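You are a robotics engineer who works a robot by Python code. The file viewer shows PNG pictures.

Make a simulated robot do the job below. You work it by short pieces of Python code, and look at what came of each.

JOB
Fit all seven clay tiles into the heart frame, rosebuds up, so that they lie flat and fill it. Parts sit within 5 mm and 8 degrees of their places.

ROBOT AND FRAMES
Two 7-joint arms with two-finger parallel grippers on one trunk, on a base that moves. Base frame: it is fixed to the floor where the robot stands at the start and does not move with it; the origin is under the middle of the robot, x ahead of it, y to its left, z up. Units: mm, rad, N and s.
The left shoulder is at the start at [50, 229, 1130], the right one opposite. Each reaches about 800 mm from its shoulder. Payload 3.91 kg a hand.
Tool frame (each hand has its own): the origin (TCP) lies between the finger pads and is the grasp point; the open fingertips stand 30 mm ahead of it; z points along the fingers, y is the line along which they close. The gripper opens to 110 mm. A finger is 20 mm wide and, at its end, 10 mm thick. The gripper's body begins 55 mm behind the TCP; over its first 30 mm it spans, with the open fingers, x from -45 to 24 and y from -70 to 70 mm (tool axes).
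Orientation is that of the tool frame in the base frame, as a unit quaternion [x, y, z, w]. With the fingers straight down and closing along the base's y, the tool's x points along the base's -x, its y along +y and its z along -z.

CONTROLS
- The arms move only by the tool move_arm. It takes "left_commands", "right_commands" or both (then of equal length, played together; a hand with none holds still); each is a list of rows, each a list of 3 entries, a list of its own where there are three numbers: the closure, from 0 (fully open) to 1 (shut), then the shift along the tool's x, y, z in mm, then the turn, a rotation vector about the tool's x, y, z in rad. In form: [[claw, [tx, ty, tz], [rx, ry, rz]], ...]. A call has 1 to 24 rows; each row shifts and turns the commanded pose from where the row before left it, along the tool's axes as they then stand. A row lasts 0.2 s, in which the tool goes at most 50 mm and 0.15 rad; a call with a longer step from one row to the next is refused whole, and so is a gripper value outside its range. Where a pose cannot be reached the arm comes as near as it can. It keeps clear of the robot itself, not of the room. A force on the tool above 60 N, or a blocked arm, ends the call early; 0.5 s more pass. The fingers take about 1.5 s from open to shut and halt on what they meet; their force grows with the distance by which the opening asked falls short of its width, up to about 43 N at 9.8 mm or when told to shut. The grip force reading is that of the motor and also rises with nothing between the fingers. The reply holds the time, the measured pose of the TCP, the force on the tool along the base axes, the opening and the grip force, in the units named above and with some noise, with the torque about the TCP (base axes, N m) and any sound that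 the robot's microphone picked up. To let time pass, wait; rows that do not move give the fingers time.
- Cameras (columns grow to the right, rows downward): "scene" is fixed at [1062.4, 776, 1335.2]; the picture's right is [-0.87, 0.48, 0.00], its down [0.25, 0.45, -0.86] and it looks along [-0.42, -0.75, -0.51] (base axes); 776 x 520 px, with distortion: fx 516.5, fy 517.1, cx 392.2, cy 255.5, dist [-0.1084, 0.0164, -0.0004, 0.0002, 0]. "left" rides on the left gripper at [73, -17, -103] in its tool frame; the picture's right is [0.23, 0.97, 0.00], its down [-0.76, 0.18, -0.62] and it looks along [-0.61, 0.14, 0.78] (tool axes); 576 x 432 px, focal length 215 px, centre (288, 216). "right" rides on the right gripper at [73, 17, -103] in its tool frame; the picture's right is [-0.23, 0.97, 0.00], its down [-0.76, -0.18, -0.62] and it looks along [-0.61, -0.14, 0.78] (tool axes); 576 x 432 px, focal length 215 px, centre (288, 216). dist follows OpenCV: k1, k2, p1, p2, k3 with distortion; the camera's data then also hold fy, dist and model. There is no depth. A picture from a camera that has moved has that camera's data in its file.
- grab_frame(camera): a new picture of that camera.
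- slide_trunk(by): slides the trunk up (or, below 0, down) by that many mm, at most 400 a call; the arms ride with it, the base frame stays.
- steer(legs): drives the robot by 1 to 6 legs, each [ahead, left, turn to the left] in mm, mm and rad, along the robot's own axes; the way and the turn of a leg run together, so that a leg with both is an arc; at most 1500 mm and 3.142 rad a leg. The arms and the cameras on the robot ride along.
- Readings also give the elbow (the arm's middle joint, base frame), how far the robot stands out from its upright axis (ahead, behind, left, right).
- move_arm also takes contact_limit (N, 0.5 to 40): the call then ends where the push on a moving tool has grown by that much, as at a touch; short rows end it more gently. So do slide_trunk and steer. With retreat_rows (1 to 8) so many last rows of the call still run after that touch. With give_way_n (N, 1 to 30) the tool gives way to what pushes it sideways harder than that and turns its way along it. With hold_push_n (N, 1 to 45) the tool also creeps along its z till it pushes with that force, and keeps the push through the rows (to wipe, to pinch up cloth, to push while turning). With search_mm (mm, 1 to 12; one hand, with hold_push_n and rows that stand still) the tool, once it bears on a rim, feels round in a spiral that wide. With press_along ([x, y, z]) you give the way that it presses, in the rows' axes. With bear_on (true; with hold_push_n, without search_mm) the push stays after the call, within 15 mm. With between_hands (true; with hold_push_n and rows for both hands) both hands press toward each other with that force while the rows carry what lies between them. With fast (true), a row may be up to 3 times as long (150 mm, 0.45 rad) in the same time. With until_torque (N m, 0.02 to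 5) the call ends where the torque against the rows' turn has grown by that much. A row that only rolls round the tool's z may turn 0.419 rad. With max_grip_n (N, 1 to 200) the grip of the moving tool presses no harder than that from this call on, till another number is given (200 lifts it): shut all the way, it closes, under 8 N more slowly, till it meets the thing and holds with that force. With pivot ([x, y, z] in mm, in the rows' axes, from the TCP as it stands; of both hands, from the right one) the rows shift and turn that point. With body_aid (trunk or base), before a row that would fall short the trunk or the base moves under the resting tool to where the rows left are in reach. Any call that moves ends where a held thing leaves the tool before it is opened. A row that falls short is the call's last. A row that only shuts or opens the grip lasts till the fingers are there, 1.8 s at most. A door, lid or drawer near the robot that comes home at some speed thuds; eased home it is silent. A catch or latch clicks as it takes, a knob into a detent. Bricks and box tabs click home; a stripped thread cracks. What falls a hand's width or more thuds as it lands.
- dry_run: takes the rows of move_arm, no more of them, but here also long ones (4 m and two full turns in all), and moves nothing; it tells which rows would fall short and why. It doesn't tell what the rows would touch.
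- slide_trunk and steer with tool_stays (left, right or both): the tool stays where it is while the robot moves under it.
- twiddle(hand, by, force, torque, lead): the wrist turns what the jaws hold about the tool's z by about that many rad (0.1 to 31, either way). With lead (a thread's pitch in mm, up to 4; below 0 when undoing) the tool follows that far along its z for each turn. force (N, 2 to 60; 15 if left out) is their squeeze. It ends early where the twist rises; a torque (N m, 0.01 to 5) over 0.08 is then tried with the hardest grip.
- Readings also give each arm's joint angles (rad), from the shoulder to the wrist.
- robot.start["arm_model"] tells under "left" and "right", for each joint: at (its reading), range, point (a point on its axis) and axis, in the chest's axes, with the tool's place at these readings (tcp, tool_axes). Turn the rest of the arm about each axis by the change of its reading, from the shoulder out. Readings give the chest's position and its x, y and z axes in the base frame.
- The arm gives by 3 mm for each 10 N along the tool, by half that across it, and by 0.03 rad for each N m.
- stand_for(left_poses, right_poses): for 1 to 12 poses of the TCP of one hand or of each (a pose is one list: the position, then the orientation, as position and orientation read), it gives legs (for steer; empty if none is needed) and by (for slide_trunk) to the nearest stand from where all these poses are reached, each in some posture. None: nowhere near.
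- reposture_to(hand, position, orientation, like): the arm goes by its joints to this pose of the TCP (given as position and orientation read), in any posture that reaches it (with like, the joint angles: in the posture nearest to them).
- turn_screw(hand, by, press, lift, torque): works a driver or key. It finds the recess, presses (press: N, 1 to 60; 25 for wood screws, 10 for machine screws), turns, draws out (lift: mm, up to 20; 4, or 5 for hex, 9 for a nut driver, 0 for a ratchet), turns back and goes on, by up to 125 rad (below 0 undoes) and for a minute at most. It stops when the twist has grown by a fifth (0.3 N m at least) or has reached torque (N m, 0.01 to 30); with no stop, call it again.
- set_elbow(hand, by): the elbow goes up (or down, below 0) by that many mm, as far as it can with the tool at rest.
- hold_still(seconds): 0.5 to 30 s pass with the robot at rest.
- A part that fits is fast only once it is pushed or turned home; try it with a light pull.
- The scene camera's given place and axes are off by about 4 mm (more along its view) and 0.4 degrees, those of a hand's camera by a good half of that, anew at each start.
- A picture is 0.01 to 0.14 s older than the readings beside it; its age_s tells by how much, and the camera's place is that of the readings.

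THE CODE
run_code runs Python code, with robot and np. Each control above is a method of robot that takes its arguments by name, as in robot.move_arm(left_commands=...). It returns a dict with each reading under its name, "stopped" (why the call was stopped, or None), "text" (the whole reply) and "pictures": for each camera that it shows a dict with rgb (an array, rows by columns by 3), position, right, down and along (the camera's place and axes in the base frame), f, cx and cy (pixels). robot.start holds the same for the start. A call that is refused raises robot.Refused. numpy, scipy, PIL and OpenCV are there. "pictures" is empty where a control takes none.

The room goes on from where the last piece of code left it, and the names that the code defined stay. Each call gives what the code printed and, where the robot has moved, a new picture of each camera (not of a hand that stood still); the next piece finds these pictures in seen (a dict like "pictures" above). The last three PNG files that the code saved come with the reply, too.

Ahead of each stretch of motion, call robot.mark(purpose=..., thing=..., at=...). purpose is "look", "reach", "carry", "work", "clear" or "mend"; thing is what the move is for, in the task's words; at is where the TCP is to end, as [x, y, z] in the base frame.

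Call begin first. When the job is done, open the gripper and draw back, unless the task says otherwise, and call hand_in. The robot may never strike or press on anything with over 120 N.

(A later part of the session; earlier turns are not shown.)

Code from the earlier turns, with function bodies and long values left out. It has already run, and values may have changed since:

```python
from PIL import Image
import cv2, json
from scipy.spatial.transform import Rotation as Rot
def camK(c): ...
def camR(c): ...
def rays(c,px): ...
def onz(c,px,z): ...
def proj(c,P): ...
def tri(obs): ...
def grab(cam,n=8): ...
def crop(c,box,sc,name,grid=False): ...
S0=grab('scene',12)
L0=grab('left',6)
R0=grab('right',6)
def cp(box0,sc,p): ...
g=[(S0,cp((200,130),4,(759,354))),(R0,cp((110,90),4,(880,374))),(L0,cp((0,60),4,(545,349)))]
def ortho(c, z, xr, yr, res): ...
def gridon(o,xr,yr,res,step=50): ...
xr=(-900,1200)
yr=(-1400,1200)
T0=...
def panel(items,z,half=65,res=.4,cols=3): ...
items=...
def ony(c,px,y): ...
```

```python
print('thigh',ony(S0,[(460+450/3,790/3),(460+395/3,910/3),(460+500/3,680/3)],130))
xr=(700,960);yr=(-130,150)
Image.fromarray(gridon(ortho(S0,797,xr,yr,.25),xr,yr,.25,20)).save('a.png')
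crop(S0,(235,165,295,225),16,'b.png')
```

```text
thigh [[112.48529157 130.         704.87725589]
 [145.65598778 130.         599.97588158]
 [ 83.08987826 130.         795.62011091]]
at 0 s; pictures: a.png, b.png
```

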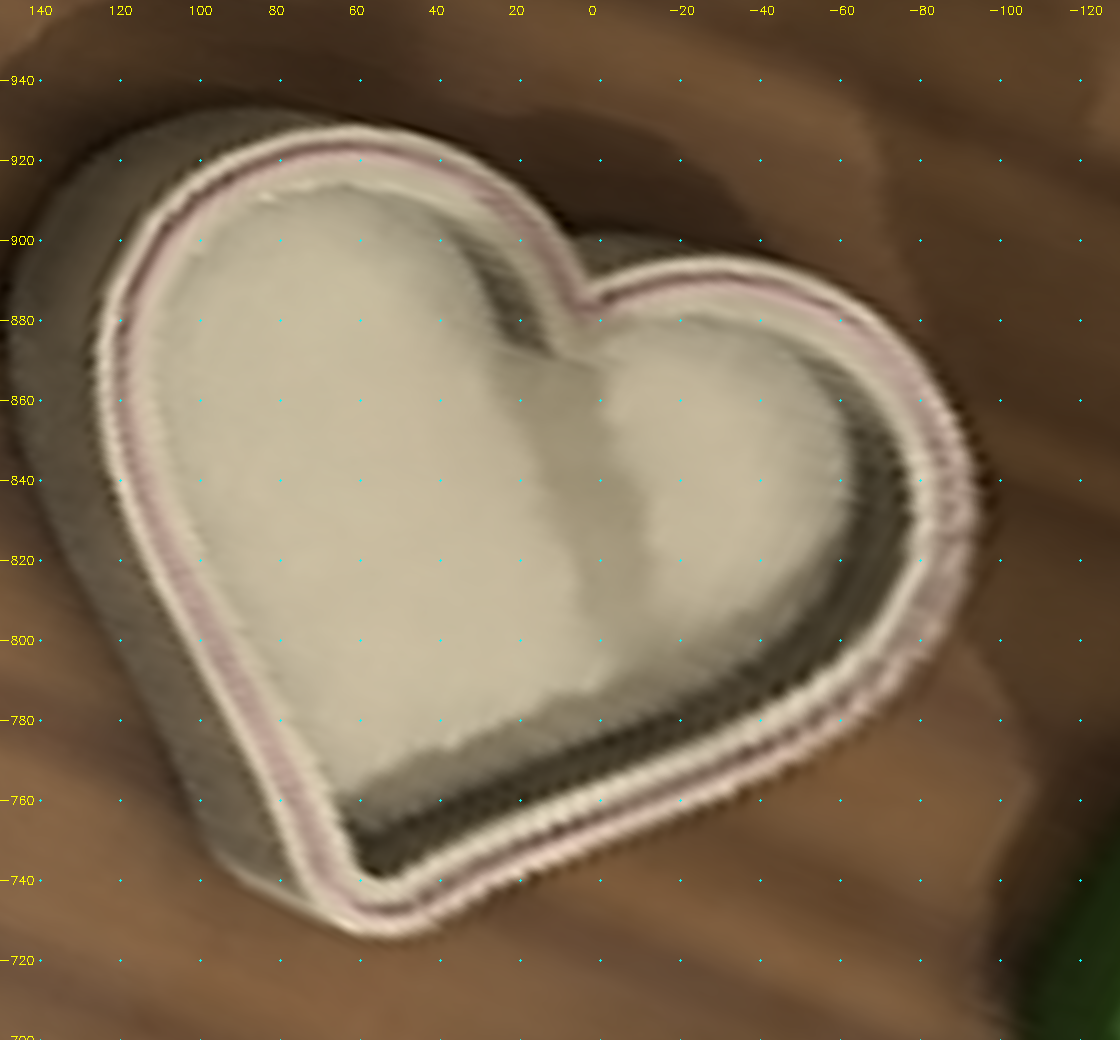

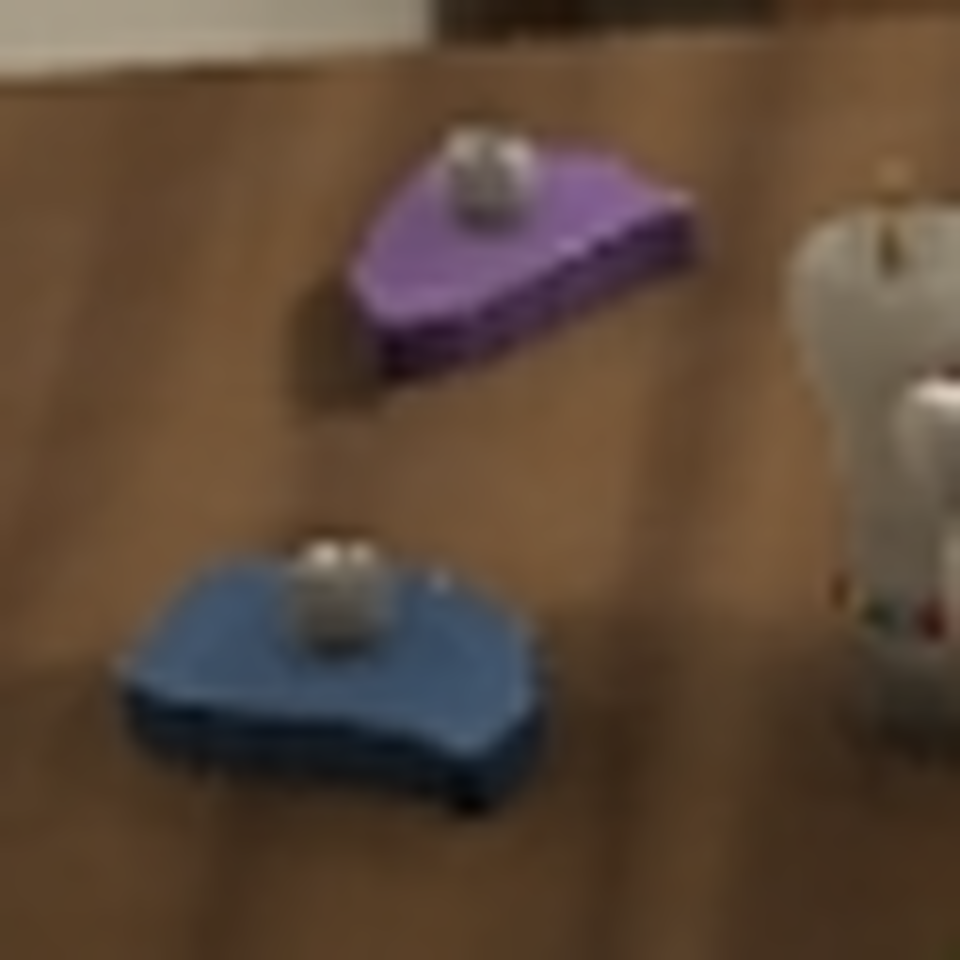

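```python
TH=-0.345
nv=np.array([np.cos(TH),np.sin(TH)]); uv_=np.array([-np.sin(TH),np.cos(TH)])
def nu2xy(n,u): return nv*n+uv_*u
def xy2nu(p): return np.array([np.dot(p[:2],nv),np.dot(p[:2],uv_)])
for k,v in T0.items(): print(k,xy2nu(v).round())
print('edge',xy2nu([692,511]),xy2nu([318,-508]),xy2nu([503,7.6]),'heart',xy2nu([830,28]))
AM=robot.start['arm_model']
def fk(hand,q):
    m=AM[hand]; R=np.eye(3); t=np.zeros(3); pts=[]; axs=[]
    for i in range(7):
        a=np.array(m['axis'][i]);a=a/np.linalg.norm(a); p=np.array(m['point'][i])
        pts.append(R@p+t); axs.append(R@a)
        Ri=Rot.from_rotvec(a*(q[i]-m['at'][i])).as_matrix()
        t=R@(p-Ri@p)+t; R=R@Ri
    return R@np.array(m['tcp'])+t, R@np.array(m['tool_axes']).T, np.array(pts),np.array(axs)
def Rz(a): return Rot.from_rotvec([0,0,a]).as_matrix()
RD=np.diag([-1.,1,-1])
def Rtool(yaw): return Rz(yaw)@RD
def moved_cam(c,xy,h):
    d=dict(c); R=Rz(h); d['position']=R@c['position']+np.r_[xy,0]
    for k in ('right','down','along'): d[k]=R@c[k]
    return d
ims=[]
for u in (120,170,230):
    row=[]
    for c in (L0,R0):
        d=moved_cam(c,nu2xy(310,u),TH)
        im=np.clip(c['rgb'],0,255).astype(np.uint8).copy()[:330]
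        cols={'red':(255,0,0),'yellow':(255,255,0),'orange':(255,128,0),'green':(0,255,0),'pink':(255,128,200),'blue':(0,100,255),'purple':(160,0,255),'heart':(255,255,255)}
        for k,v in list(T0.items())+[('heart',(835,25))]:
            r=100 if k=='heart' else 40
            a=np.linspace(0,6.283,30); P=np.c_[v[0]+r*np.cos(a),v[1]+r*np.sin(a),np.full(30,790)]
            cv2.polylines(im,[proj(d,P).round().astype(np.int32)],True,cols[k],2)
        for a,b in (((720,-350,778),(720,-350,880)),((690,-180,778),(682,-185,1002))):
            cv2.polylines(im,[proj(d,[a,b]).round().astype(np.int32)],False,(0,0,0),6)
        row.append(im)
    ims.append(np.hstack(row))
Image.fromarray(np.vstack(ims)).save('a.png')
```

```text
red [821. 577.]
yellow [681. 556.]
orange [558. 197.]
green [569.  46.]
pink [ 559. -241.]
blue [881. -96.]
purple [ 864. -259.]
edge [478.40571113 714.92165694] [ 471.06590597 -370.51978656] [470.79065791 177.2651021 ] heart [771.6231187  307.05335479]
at 0 s; pictures: a.png
```

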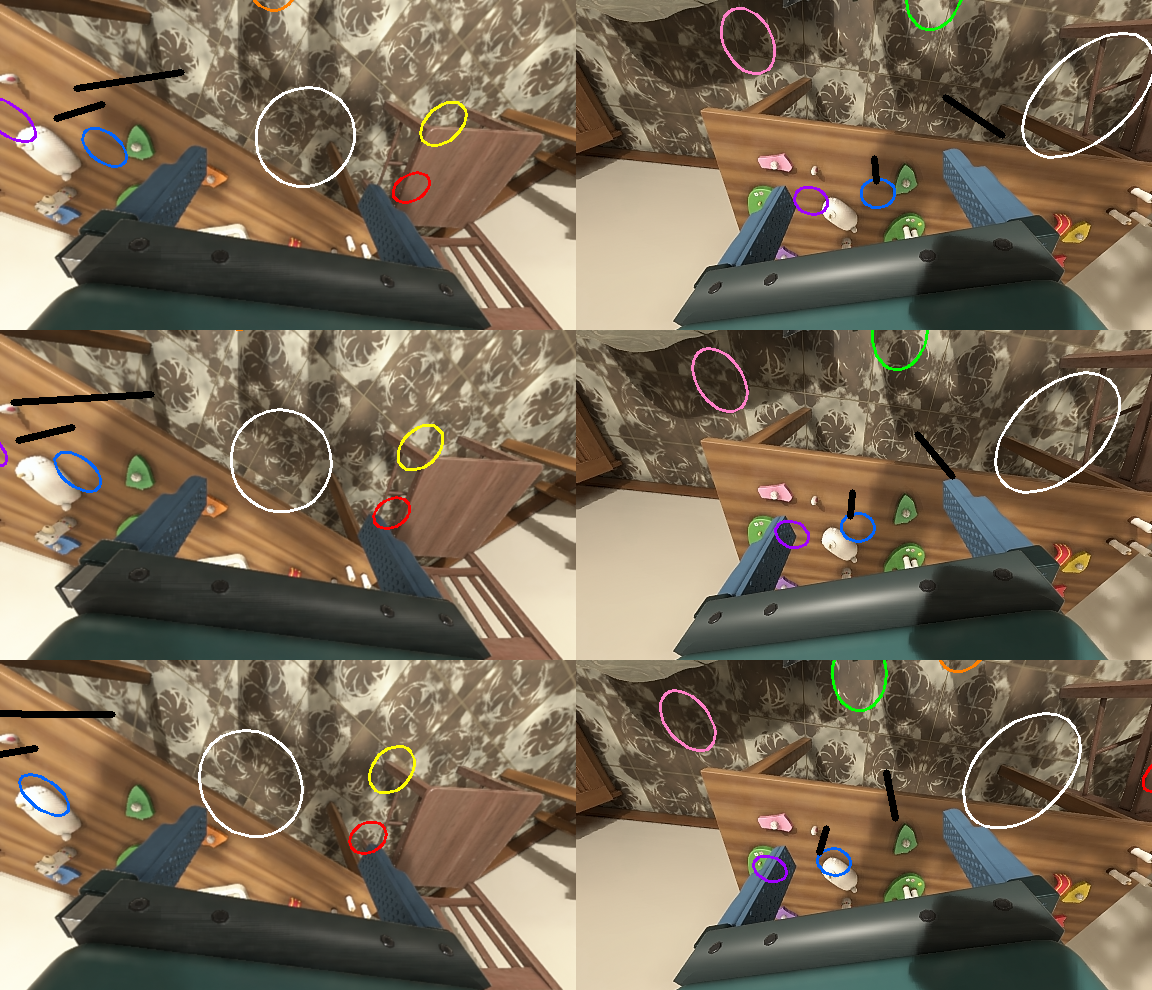

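```python
ims=[]
for n,u in ((200,120),(235,130),(270,130)):
    row=[]
    for c in (L0,R0):
        d=moved_cam(c,nu2xy(n,u),TH)
        im=np.clip(c['rgb'],0,255).astype(np.uint8).copy()[:330]
        for k,v in list(T0.items())+[('heart',(835,25))]:
            r=100 if k=='heart' else 40
            a=np.linspace(0,6.283,30); P=np.c_[v[0]+r*np.cos(a),v[1]+r*np.sin(a),np.full(30,790)]
            cv2.polylines(im,[proj(d,P).round().astype(np.int32)],True,cols[k],2)
        for a,b in (((720,-350,778),(720,-350,880)),((690,-180,778),(682,-185,1002)),((740,-215,880),(690,-180,880))):
            cv2.polylines(im,[proj(d,[a,b]).round().astype(np.int32)],False,(0,0,0),6)
        row.append(im)
    ims.append(np.hstack(row))
Image.fromarray(np.vstack(ims)).save('a.png')
def q_of(yaw): return list(Rot.from_matrix(Rtool(yaw)).as_quat())
def pose(x,y,z,yaw): return [x,y,z]+q_of(yaw)
try:
    r=robot.stand_for(left_poses=[pose(968,265,825,TH),pose(829,293,825,TH),pose(592,-3,825,TH),pose(880,60,825,TH)],right_poses=[pose(797,-388,825,TH),pose(726,-536,825,TH),pose(445,-416,825,TH),pose(880,70,825,TH),pose(850,-40,825,TH)])
    print(r)
except Exception as e: print(e)
```

```text
{'stopped': None, 'text': 'legs: [[375.0, 150.0, 0.0], [0.0, 0.0, -0.262]]\nby: -100.0', 'legs': [[375.0, 150.0, 0.0], [0.0, 0.0, -0.262]], 'by': -100.0, 'pictures': {}}
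at 0 s; pictures: scene, a.png
```

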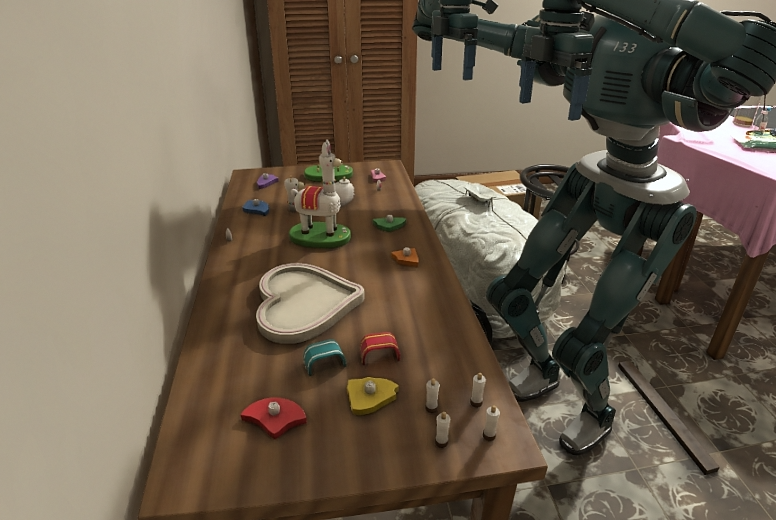

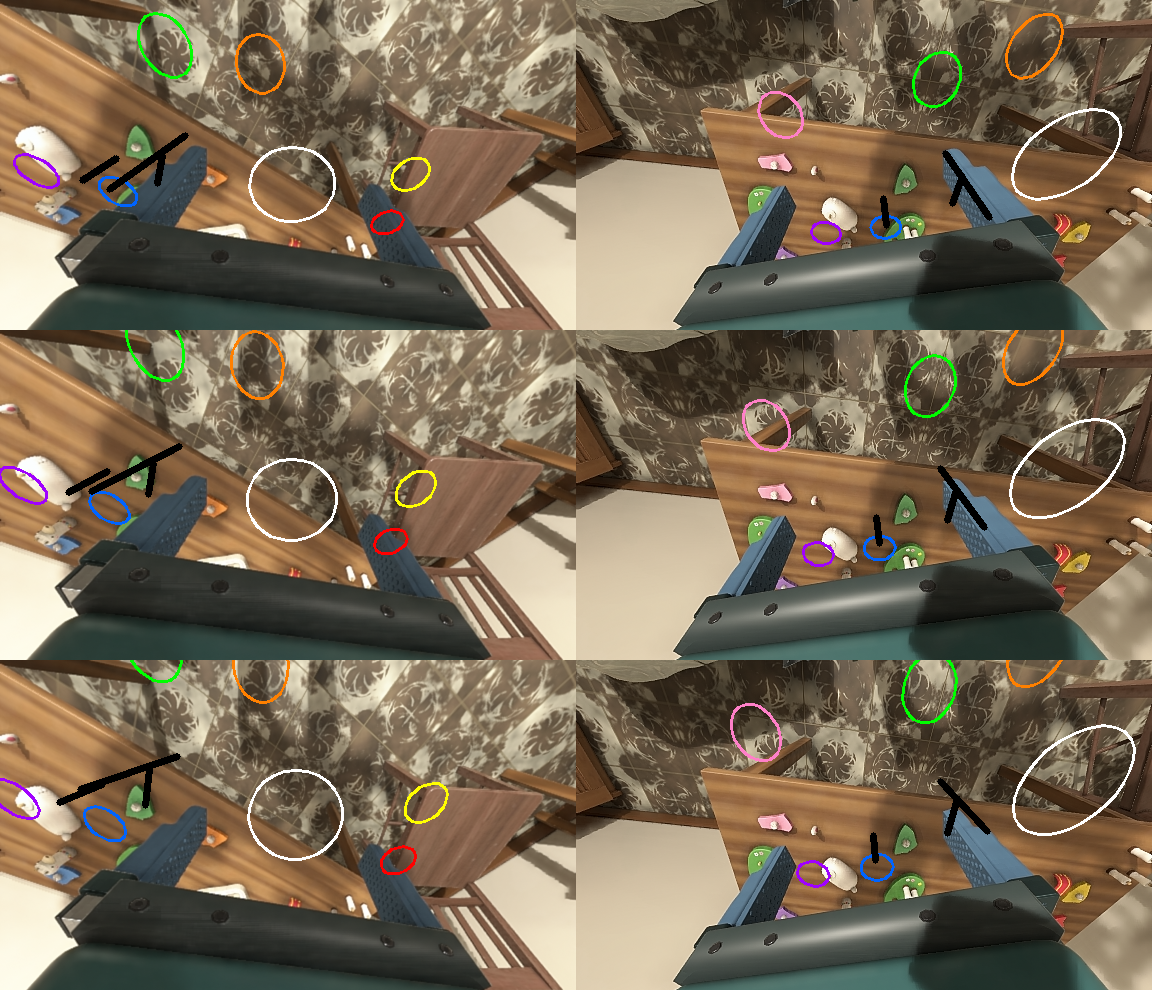

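```python
ST=dict(robot.start)
def upd(r):
    global ST
    for k,v in r.items():
        if k!='pictures': ST[k]=v
    return r
def leg_to(xy,h):
    x,y,h0=ST['robot x, y, heading']; D=Rz(-h0)[:2,:2]@(np.array(xy)-[x,y]); t=h-h0
    if abs(t)<1e-4: return [float(D[0]),float(D[1]),0.]
    V=np.array([[np.sin(t),-(1-np.cos(t))],[1-np.cos(t),np.sin(t)]])/t
    v=np.linalg.solve(V,D); return [float(v[0]),float(v[1]),float(t)]
xy=nu2xy(235,135); print(xy,leg_to(xy,TH))
robot.mark(purpose='reach',thing='clay tiles on the table',at=[float(v) for v in Rz(TH)@np.array([393,136,1126])+np.r_[xy,0]])
r=upd(robot.steer(legs=[leg_to(xy,TH)])); print(r['text'])
L1=grab('left',6);R1=grab('right',6)
print(L1['position'],R1['position'])
```

```text
[266.80928279  47.56896695] [252.38473697808973, 93.71425515801218, -0.34199999999999997]
t: 1.8
left_position: [684.3, 42.3, 1124.4]
left_orientation: [0.17, 0.985, 0.0, -0.002]
left_contact_force: [0.5, -0.4, 1.0]
left_torque: [-0.02, 0.06, -0.02]
left_width: 110.1
left_grasp_force: 0.0
left_joint angles: [1.939, 0.656, -1.414, 1.838, -1.175, 1.85, -1.88]
left_elbow: [670.7, 330.4, 1224.7]
right_position: [542.7, -263.2, 1121.1]
right_orientation: [0.171, 0.985, 0.001, -0.002]
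right_contact_force: [1.2, -0.6, -0.6]
right_torque: [0.0, 0.04, -0.02]
right_width: 110.3
right_grasp_force: 0.0
right_joint angles: [1.759, 0.85, -1.161, 1.991, -1.203, 2.011, -1.89]
right_elbow: [362.6, -462.2, 1181.1]
trunk travel left (down, up): [-350.0, 153.0]
robot x, y, heading: [261.8, 52.0, -0.341]
stands out: [441.0, 295.0, 466.0, 517.0]
chest position: [266.9, 48.6, 1130.3]
chest axes: [[0.9417, -0.3365, -0.0019], [0.3365, 0.9417, -0.0007], [0.002, 0.0, 1.0]]
[ 609.    51.7 1227.9] [ 482.2 -222.3 1225.2]
at 2 s; pictures: scene, right, left
```

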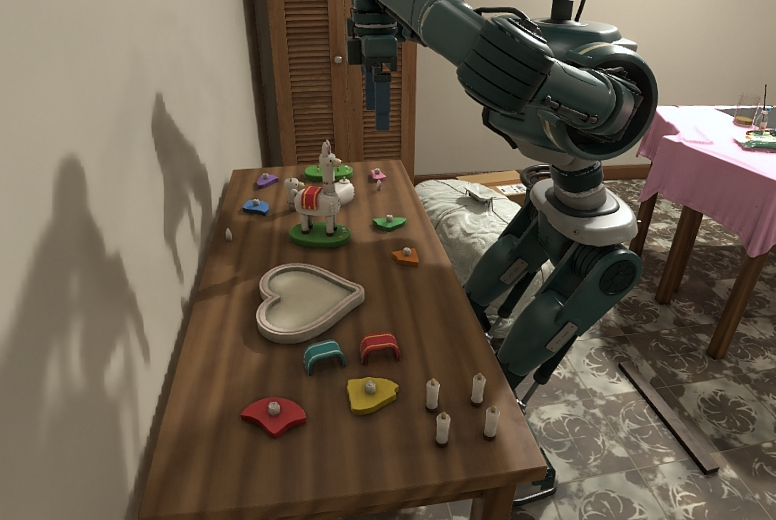

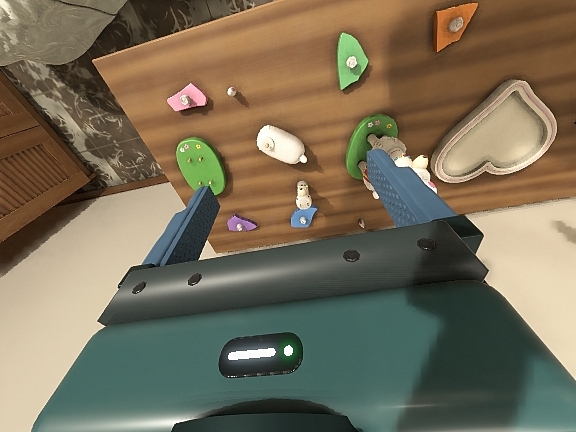

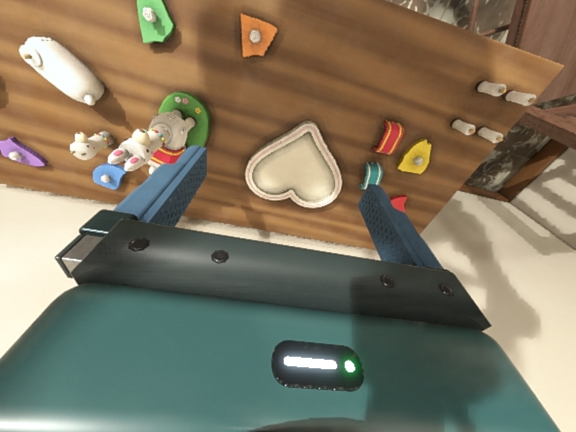

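```python
items=[('green R1',R1,T0['green']),('orange R1',R1,T0['orange']),('orange L1',L1,T0['orange']),('pink R1',R1,T0['pink']),('blue R1',R1,T0['blue']),('blue L1',L1,T0['blue']),('purple R1',R1,T0['purple']),('purple L1',L1,T0['purple']),('yellow L1',L1,T0['yellow'])]
Image.fromarray(panel(items,790,half=60,res=.3,cols=3)).save('a.png')
xr=(700,960);yr=(-130,150)
Image.fromarray(np.hstack([gridon(ortho(c,797,xr,yr,.4),xr,yr,.4,20) for c in (L1,R1)])).save('b.png')
```

```text
at 2 s; pictures: a.png, b.png
```

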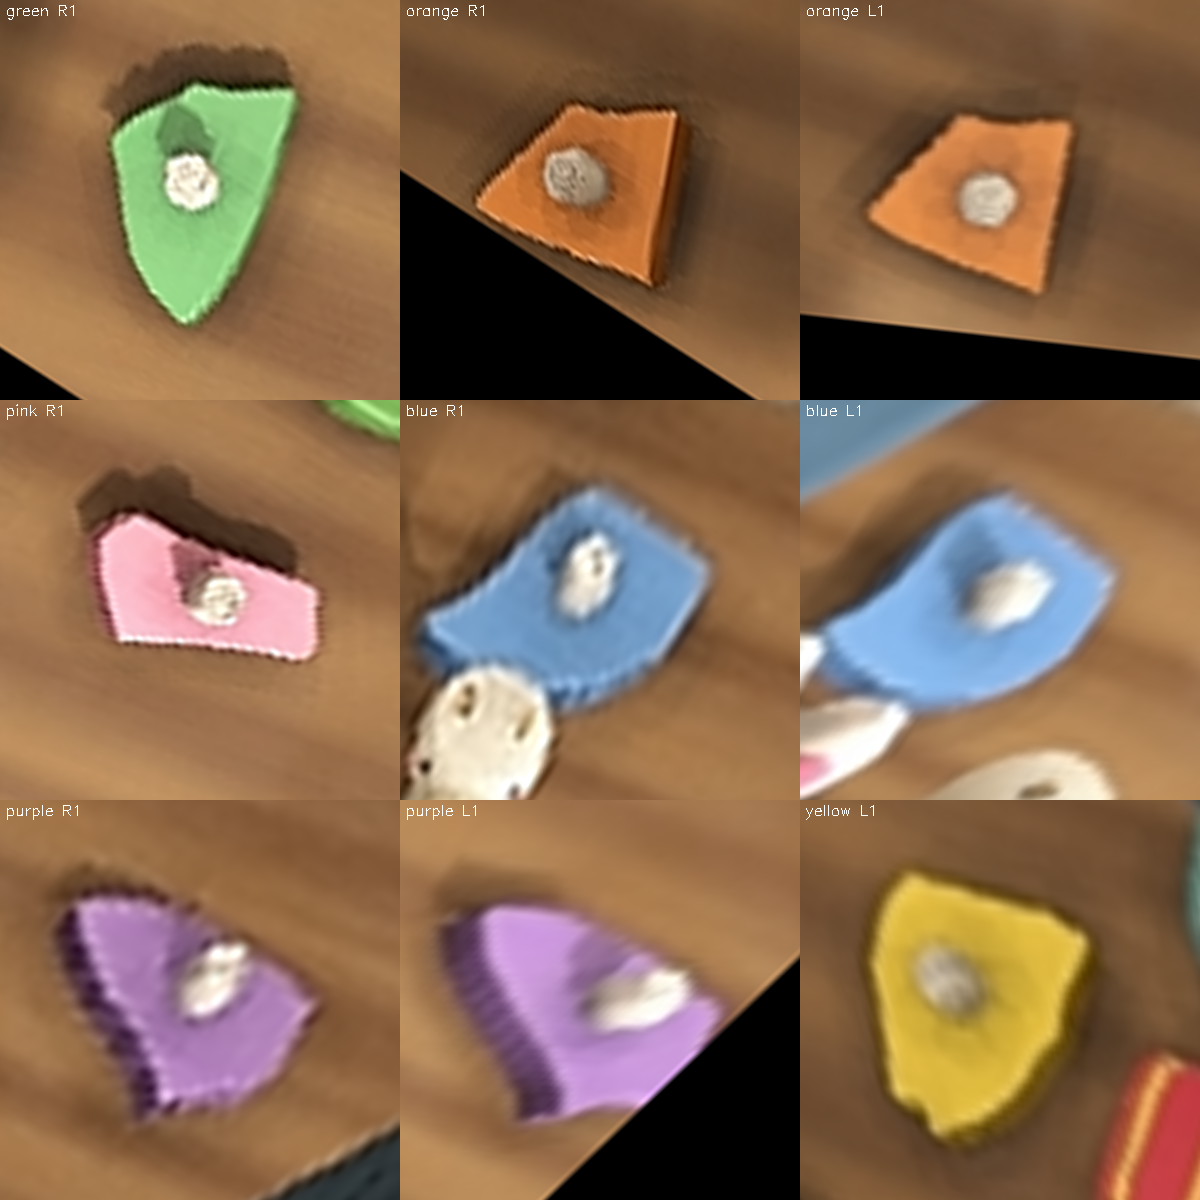

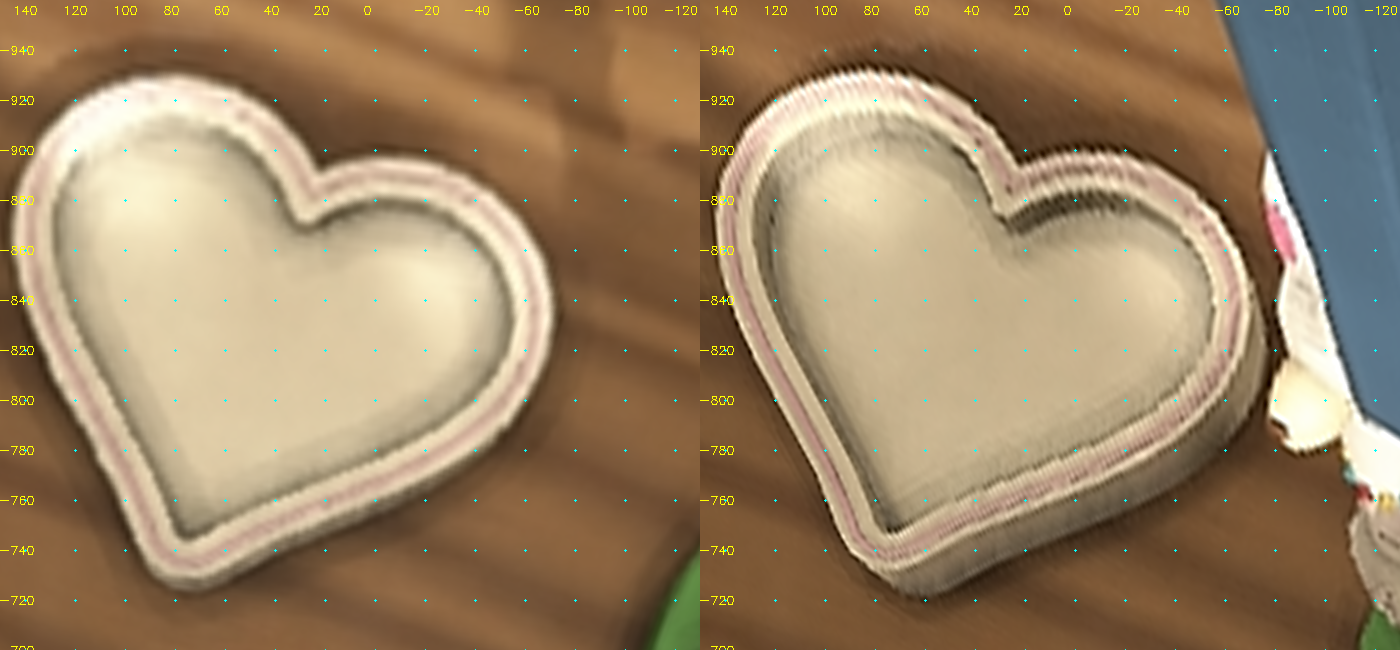

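```python
def dig(pts,off,cen,half,res):
    p=np.array(pts,float)-off
    return np.c_[cen[0]+half-p[:,1]*res, cen[1]+half-p[:,0]*res]
raw={}
raw['green']=(dig([(193,86),(230,91),(265,91),(297,90),(281,150),(262,210),(238,265),(215,298),(188,325),(160,298),(135,258),(122,215),(117,170),(112,138),(135,118),(165,104),(185,96),(191,183)],(0,0),T0['green'],60,.3))
raw['orange']=dig([(958,116),(1000,123),(1035,122),(1074,122),(1062,180),(1052,235),(1042,294),(985,273),(925,248),(868,215),(900,182),(932,152),(988,200)],(800,0),T0['orange'],60,.3)
raw['pink']=dig([(137,512),(180,535),(230,557),(280,572),(319,590),(320,625),(314,655),(300,660),(250,650),(190,643),(118,641),(106,590),(97,540),(115,520),(210,601)],(0,400),T0['pink'],60,.3)
raw['blue']=dig([(597,485),(650,520),(711,568),(690,615),(660,655),(620,680),(570,688),(520,680),(470,660),(425,625),(470,597),(510,560),(550,515),(580,595)],(400,400),T0['blue'],60,.3)
raw['purple']=dig([(78,903),(120,897),(165,903),(215,930),(265,965),(318,1003),(290,1045),(255,1080),(215,1095),(160,1100),(150,1050),(125,1000),(97,955),(202,998)],(0,800),T0['purple'],60,.3)
raw['yellow']=dig([(442,60),(490,75),(540,90),(579,111),(568,150),(557,185),(535,215),(505,243),(467,260),(458,240),(434,230),(425,190),(418,130),(425,90),(490,158)],(325,0),T0['yellow'],65,.4)
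raw['red']=dig([(204,60),(228,90),(241,130),(236,175),(212,215),(175,245),(130,260),(88,257),(94,210),(88,170),(71,129),(110,120),(150,108),(180,85),(163,170)],(0,0),T0['red'],65,.4)
hp=np.array([(305,226),(285,190),(255,150),(215,122),(165,113),(115,125),(75,160),(53,205),(55,260),(72,315),(105,380),(140,445),(165,500),(187,541),(240,512),(300,487),(370,460),(440,425),(490,380),(512,325),(505,270),(470,222),(420,200),(365,198),(325,212)],float)
HP=np.c_[960-hp[:,1]*.4,150-hp[:,0]*.4]
def area(p): return abs(np.sum(p[:,0]*np.roll(p[:,1],-1)-p[:,1]*np.roll(p[:,0],-1)))/2
SH={k:v[:-1]-v[-1] for k,v in raw.items()}; KN={k:v[-1] for k,v in raw.items()}
print({k:round(area(v)) for k,v in SH.items()},sum(area(v) for v in SH.values()),area(HP))
def R2(a): return np.array([[np.cos(a),-np.sin(a)],[np.sin(a),np.cos(a)]])
from scipy import ndimage as ndi
N=300; O=np.array([830-150,30-150.])
def rast(p,n,o,s=1.):
    m=np.zeros((n,n),np.uint8); q=((p-o)/s)[:,::-1]
    cv2.fillPoly(m,[np.round(q*16).astype(np.int32)],1,shift=4); return m
angs=np.radians(np.arange(0,360,4))
TM={}
for k in SH:
    L=[]
    for a in angs:
        m=rast(SH[k]@R2(a).T,111,np.array([-55,-55.]))
        d=ndi.distance_transform_edt(m); e=ndi.distance_transform_edt(1-m)
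        w=-np.minimum(d,4)*1.0+((e>0)&(e<=4))*1.0
        L.append(w.astype(np.float32))
    TM[k]=L
def cands(occ,k,top=3):
    out=[]
    for a,w in zip(angs,TM[k]):
        s=cv2.matchTemplate(occ,w,cv2.TM_CCORR)
        i,j=np.unravel_index(np.argmax(s),s.shape); out.append((s[i,j],a,O+[i+55,j+55]))
    out.sort(key=lambda t:-t[0]); res=[]
    for o in out:
        if all(abs((o[1]-r[1]+np.pi)%(2*np.pi)-np.pi)>.25 or np.linalg.norm(o[2]-r[2])>12 for r in res): res.append(o)
        if len(res)>=top: break
    return res
import time; t=time.time()
occ0=(1-rast(HP,N,O)).astype(np.float32)
beam=[(0,{},occ0)]
for step in range(7):
    nb=[]
    for sc,pl,occ in beam:
        for k in SH:
            if k in pl: continue
            for s,a,p in cands(occ,k,3):
                pl2=dict(pl);pl2[k]=(a,p); nb.append((sc+s,pl2,occ,k))
    nb.sort(key=lambda t:-t[0]); beam=[]
    for sc,pl,occ,k in nb:
        if any(set(pl)==set(b[1]) and all(np.linalg.norm(pl[x][1]-b[1][x][1])<6 and abs((pl[x][0]-b[1][x][0]+np.pi)%(2*np.pi)-np.pi)<.2 for x in pl) for b in beam): continue
        a,p=pl[k]; beam.append((sc,pl,np.maximum(occ,rast(SH[k]@R2(a).T+p,N,O))))
        if len(beam)>=14: break
    print(step,[round(b[0]) for b in beam[:6]],round(time.time()-t))
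def drawsol(pl,H=None,s=2.5,SHs=None):
    H=HP if H is None else H; SHs=SHs or SH
    n=int(230*s); im=np.zeros((n,n,3),np.uint8); f=lambda p:np.round(np.c_[(150-p[:,1])*s,(945-p[:,0])*s]*16).astype(np.int32)
    cv2.polylines(im,[f(H)],True,(255,255,255),1,cv2.LINE_AA,4)
    for k,(a,p) in pl.items():
        cv2.polylines(im,[f(SHs[k]@R2(a).T+p)],True,cols[k],1,cv2.LINE_AA,4); cv2.circle(im,tuple(int(v) for v in f(p[None])[0]),int(8*s*16),cols[k],1,cv2.LINE_AA,4)
    return im
Image.fromarray(np.vstack([np.hstack([drawsol(b[1]) for b in beam[i:i+2]]) for i in (0,2)])).save('a.png')
print(beam[0][1])
```

```text
{'green': 2524, 'orange': 2005, 'pink': 1898, 'blue': 3018, 'purple': 2472, 'yellow': 3468, 'red': 3388} 18771.915 19742.08
0 [437, 434, 424, 389, 389, 389] 3
1 [854, 826, 823, 813, 813, 805] 36
2 [1243, 1222, 1220, 1201, 1181, 1181] 59
3 [1598, 1598, 1597, 1567, 1562, 1560] 74
4 [1958, 1944, 1935, 1930, 1917, 1912] 85
5 [2284, 2276, 2240, 2239, 2237, 2230] 92
6 [1333, 1196, 1145, 1084, 1056, 954] 96
{'red': (np.float64(2.3736477827122884), array([887.,  86.])), 'blue': (np.float64(1.53588974175501), array([840., -26.])), 'green': (np.float64(3.9793506945470716), array([837.,  97.])), 'orange': (np.float64(0.9075712110370514), array([801.,  -1.])), 'pink': (np.float64(0.4886921905584123), array([770.,  52.])), 'purple': (np.float64(1.2566370614359172), array([809.,  55.])), 'yellow': (np.float64(4.6774823953448035), array([854.,  31.]))}
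at 2 s; pictures: a.png
```

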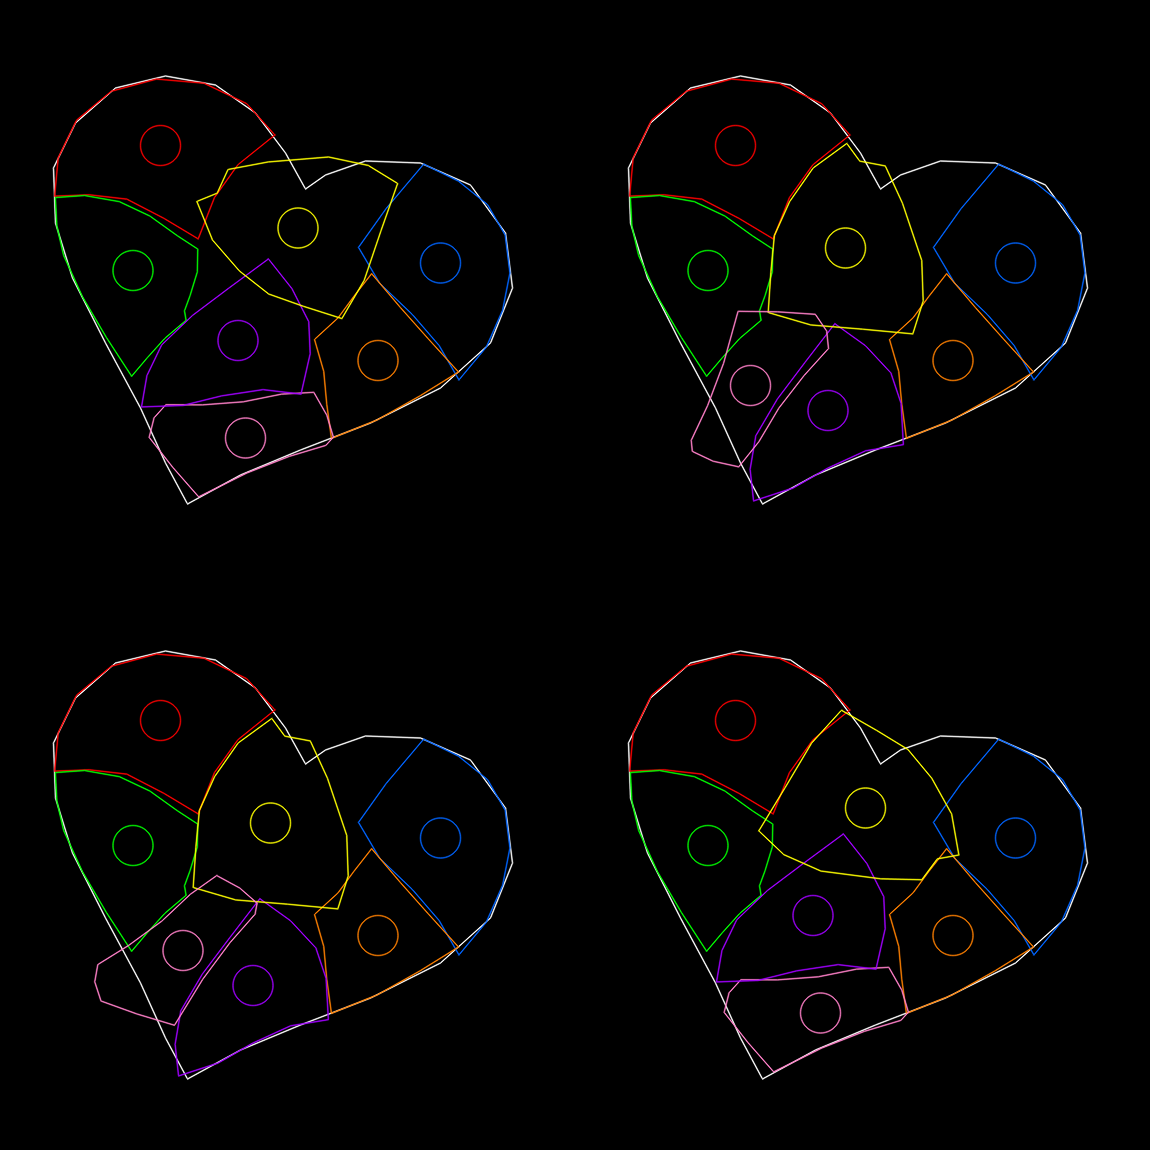

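```python
import os; print(os.cpu_count())
from scipy.optimize import least_squares
def resample(p,step):
    q=np.vstack([p,p[:1]]); out=[]
    for a,b in zip(q[:-1],q[1:]):
        n=max(1,int(round(np.linalg.norm(b-a)/step))); out+= [a+(b-a)*i/n for i in range(n)]
    return np.array(out)
def polysd(p,X):
    a=p;b=np.roll(p,-1,0);e=b-a
    d=X[:,None]-a[None]; t=np.clip((d*e).sum(-1)/np.maximum((e*e).sum(-1),1e-12),0,1)
    ds=np.sqrt((((d-t[...,None]*e))**2).sum(-1).min(1))
    c=((a[None,:,1]>X[:,None,1])!=(b[None,:,1]>X[:,None,1]))&(X[:,None,0]<(e[None,:,0])*(X[:,None,1]-a[None,:,1])/np.where(e[:,1]==0,1e-12,e[:,1])[None]+a[None,:,0])
    return np.where(c.sum(1)%2==1,-ds,ds)
class SDF:
    def __init__(s,p,res=.5,m=25):
        s.o=p.min(0)-m; s.res=res; n=np.ceil((p.max(0)+m-s.o)/res).astype(int)
        G=np.stack(np.meshgrid(np.arange(n[0]),np.arange(n[1]),indexing='ij'),-1).reshape(-1,2)*res+s.o
        s.g=np.concatenate([polysd(p,G[i:i+5000]) for i in range(0,len(G),5000)]).reshape(n)
    def __call__(s,X): return ndi.map_coordinates(s.g,((X-s.o)/s.res).T,order=1,mode='nearest')
SD={k:SDF(v,1.) for k,v in SH.items()}; HS=SDF(HP,1.,40); SP={k:resample(v,5) for k,v in SH.items()}
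def resid(x,ks,gap=0.5):
    x=x.reshape(-1,3); W=[SP[k]@R2(x[i,0]/30).T+x[i,1:] for i,k in enumerate(ks)]
    A=np.vstack(W); idx=np.concatenate([np.full(len(w),i) for i,w in enumerate(W)])
    r=np.maximum(HS(A)+gap,0)
    for i,k in enumerate(ks):
        d=np.maximum(gap-SD[k]((A-x[i,1:])@R2(x[i,0]/30)),0); d[idx==i]=0; r=r+d
    return r
def refine(pl,gap=.5,n=25):
    ks=list(pl); x=np.array([[pl[k][0]*30,*pl[k][1]] for k in ks]).ravel()
    s=least_squares(resid,x,args=(ks,gap),diff_step=None,max_nfev=n,x_scale=1.)
    x=s.x.reshape(-1,3); return s.cost,{k:(x[i,0]/30,x[i,1:]) for i,k in enumerate(ks)}
angs=np.radians(np.arange(0,360,5)); N=130; O=np.array([830-130,35-130.])
TM={}
for k in SH:
    L=[]
    G=np.stack(np.meshgrid(np.arange(-26,27),np.arange(-26,27),indexing='ij'),-1).reshape(-1,2)*2.
    for a in angs:
        d=SD[k](G@R2(a)).reshape(53,53)
        L.append((np.where(d<0,np.maximum(d,-8)*.5,0)+((d>0)&(d<=4))*1.0).astype(np.float32))
    TM[k]=L
GG=np.stack(np.meshgrid(np.arange(N),np.arange(N),indexing='ij'),-1).reshape(-1,2)*2.+O
def occ_of(pl):
    o=HS(GG)>0
    for k,(a,p) in pl.items(): o|=SD[k]((GG-p)@R2(a))<0.5
    return o.reshape(N,N).astype(np.float32)
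def cands(occ,k,top=3):
    out=[]
    for a,w in zip(angs,TM[k]):
        s=cv2.matchTemplate(occ,w,cv2.TM_CCORR)
        i,j=np.unravel_index(np.argmax(s),s.shape); out.append((s[i,j],a,O+2.*np.array([i+26,j+26])))
    out.sort(key=lambda t:-t[0]); res=[]
    for o in out:
        if all(abs((o[1]-r[1]+np.pi)%(2*np.pi)-np.pi)>.25 or np.linalg.norm(o[2]-r[2])>12 for r in res): res.append(o)
        if len(res)>=top: break
    return res
rng=np.random.default_rng(0); t=time.time(); sols=[]
while time.time()-t<100:
    pl={}
    for k in rng.permutation(list(SH)):
        c=cands(occ_of(pl),k,3); s,a,p=c[rng.integers(3) if len(pl)<4 else 0]; pl[k]=(a,p)
    cost,pl=refine(pl,n=8)
    for it in range(14):
        ks=list(rng.permutation(list(SH))[:rng.integers(2,5)]); p2={k:v for k,v in pl.items() if k not in ks}
        while ks:
            o=occ_of(p2); cs=[(cands(o,k,1)[0],k) for k in ks]; cs.sort(key=lambda t:-t[0][0]+rng.normal()*12)
            (s,a,p),k=cs[0]; p2[k]=(a,p); ks.remove(k)
        c2,p2=refine(p2,n=8)
        if c2<cost*1.1: cost,pl=c2,p2
    sols.append((cost,pl))
sols.sort(key=lambda t:t[0]); print([round(s[0]) for s in sols])
Image.fromarray(np.vstack([np.hstack([drawsol(b[1]) for b in sols[i:i+2]]) for i in (0,2)])).save('a.png')
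```

```text
2
[92, 142, 193, 203, 206, 217, 230, 233, 234, 240, 241, 244, 246, 265, 273, 285, 315]
at 2 s; pictures: a.png
```

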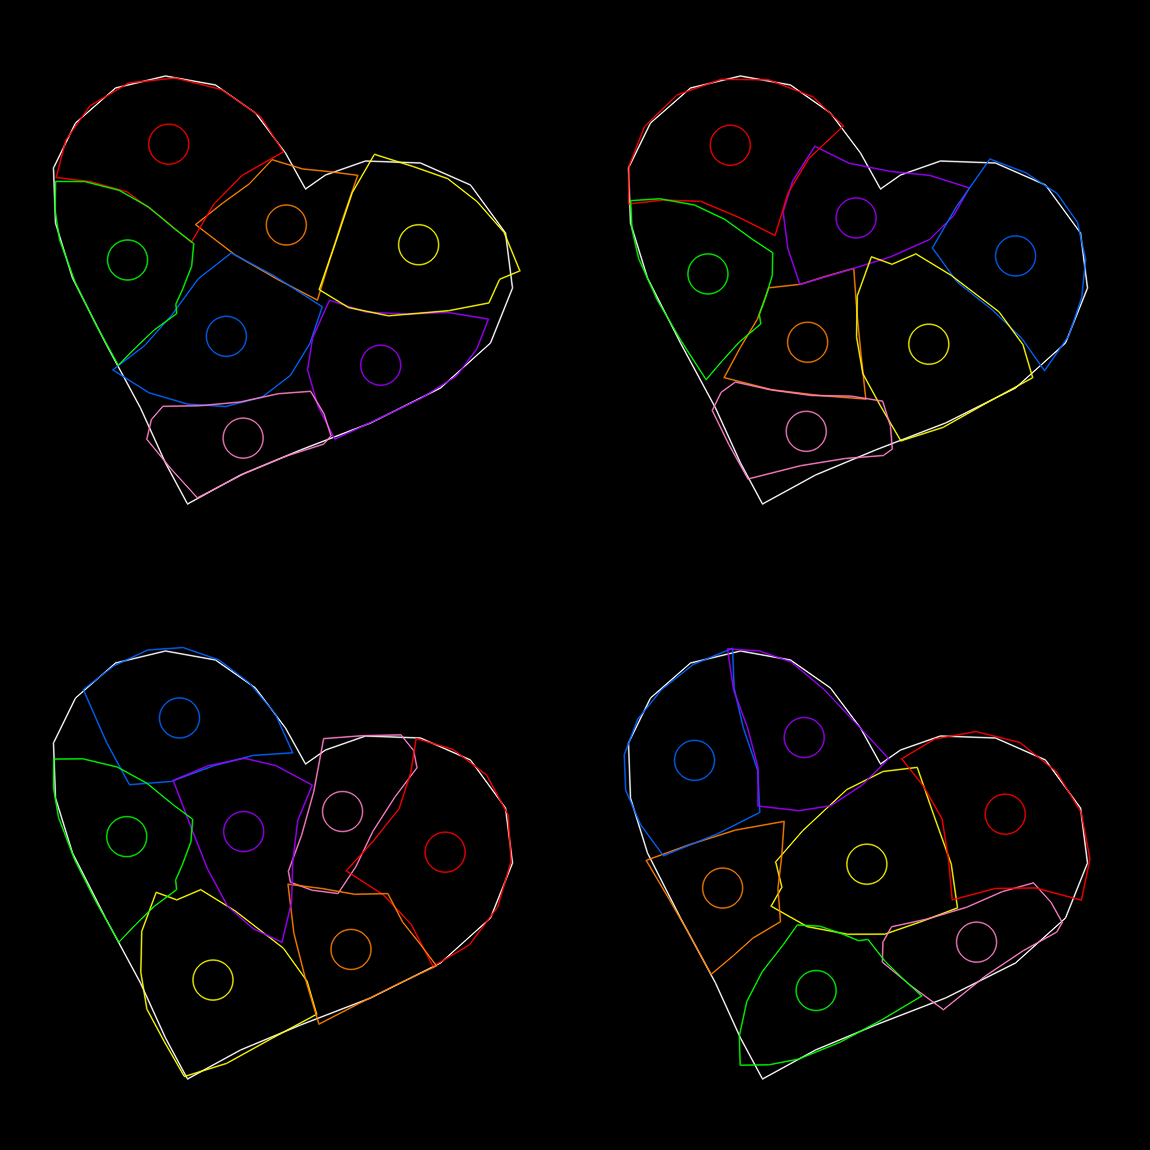

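```python
seed={'red':sols[0][1]['red'],'green':sols[0][1]['green'],'yellow':(beam[1][1]['yellow'][0]-.15,beam[1][1]['yellow'][1]+[-8,-6])}
c,seed=refine(seed); print(c)
t=time.time(); sols2=[]
while time.time()-t<60:
    pl=dict(seed)
    for k in rng.permutation(['orange','pink','blue','purple']):
        c=cands(occ_of(pl),k,2); s,a,p=c[rng.integers(2)]; pl[k]=(a,p)
    cost,pl=refine(pl,n=8)
    for it in range(8):
        ks=list(rng.permutation(['orange','pink','blue','purple'])[:rng.integers(2,4)]); p2={k:v for k,v in pl.items() if k not in ks}
        while ks:
            o=occ_of(p2); cs=[(cands(o,k,1)[0],k) for k in ks]; cs.sort(key=lambda t:-t[0][0]+rng.normal()*12)
            (s,a,p),k=cs[0]; p2[k]=(a,p); ks.remove(k)
        c2,p2=refine(p2,n=8)
        if c2<cost*1.1: cost,pl=c2,p2
    sols2.append((cost,pl))
sols2.sort(key=lambda t:t[0]); print([round(s[0]) for s in sols2])
Image.fromarray(np.vstack([np.hstack([drawsol(b[1]) for b in sols2[i:i+2]]) for i in (0,2)])).save('a.png')
```

```text
0.0
[12, 12, 12, 12, 44, 44, 45, 68, 101, 134, 149, 241, 286, 323, 336]
at 2 s; pictures: a.png
```

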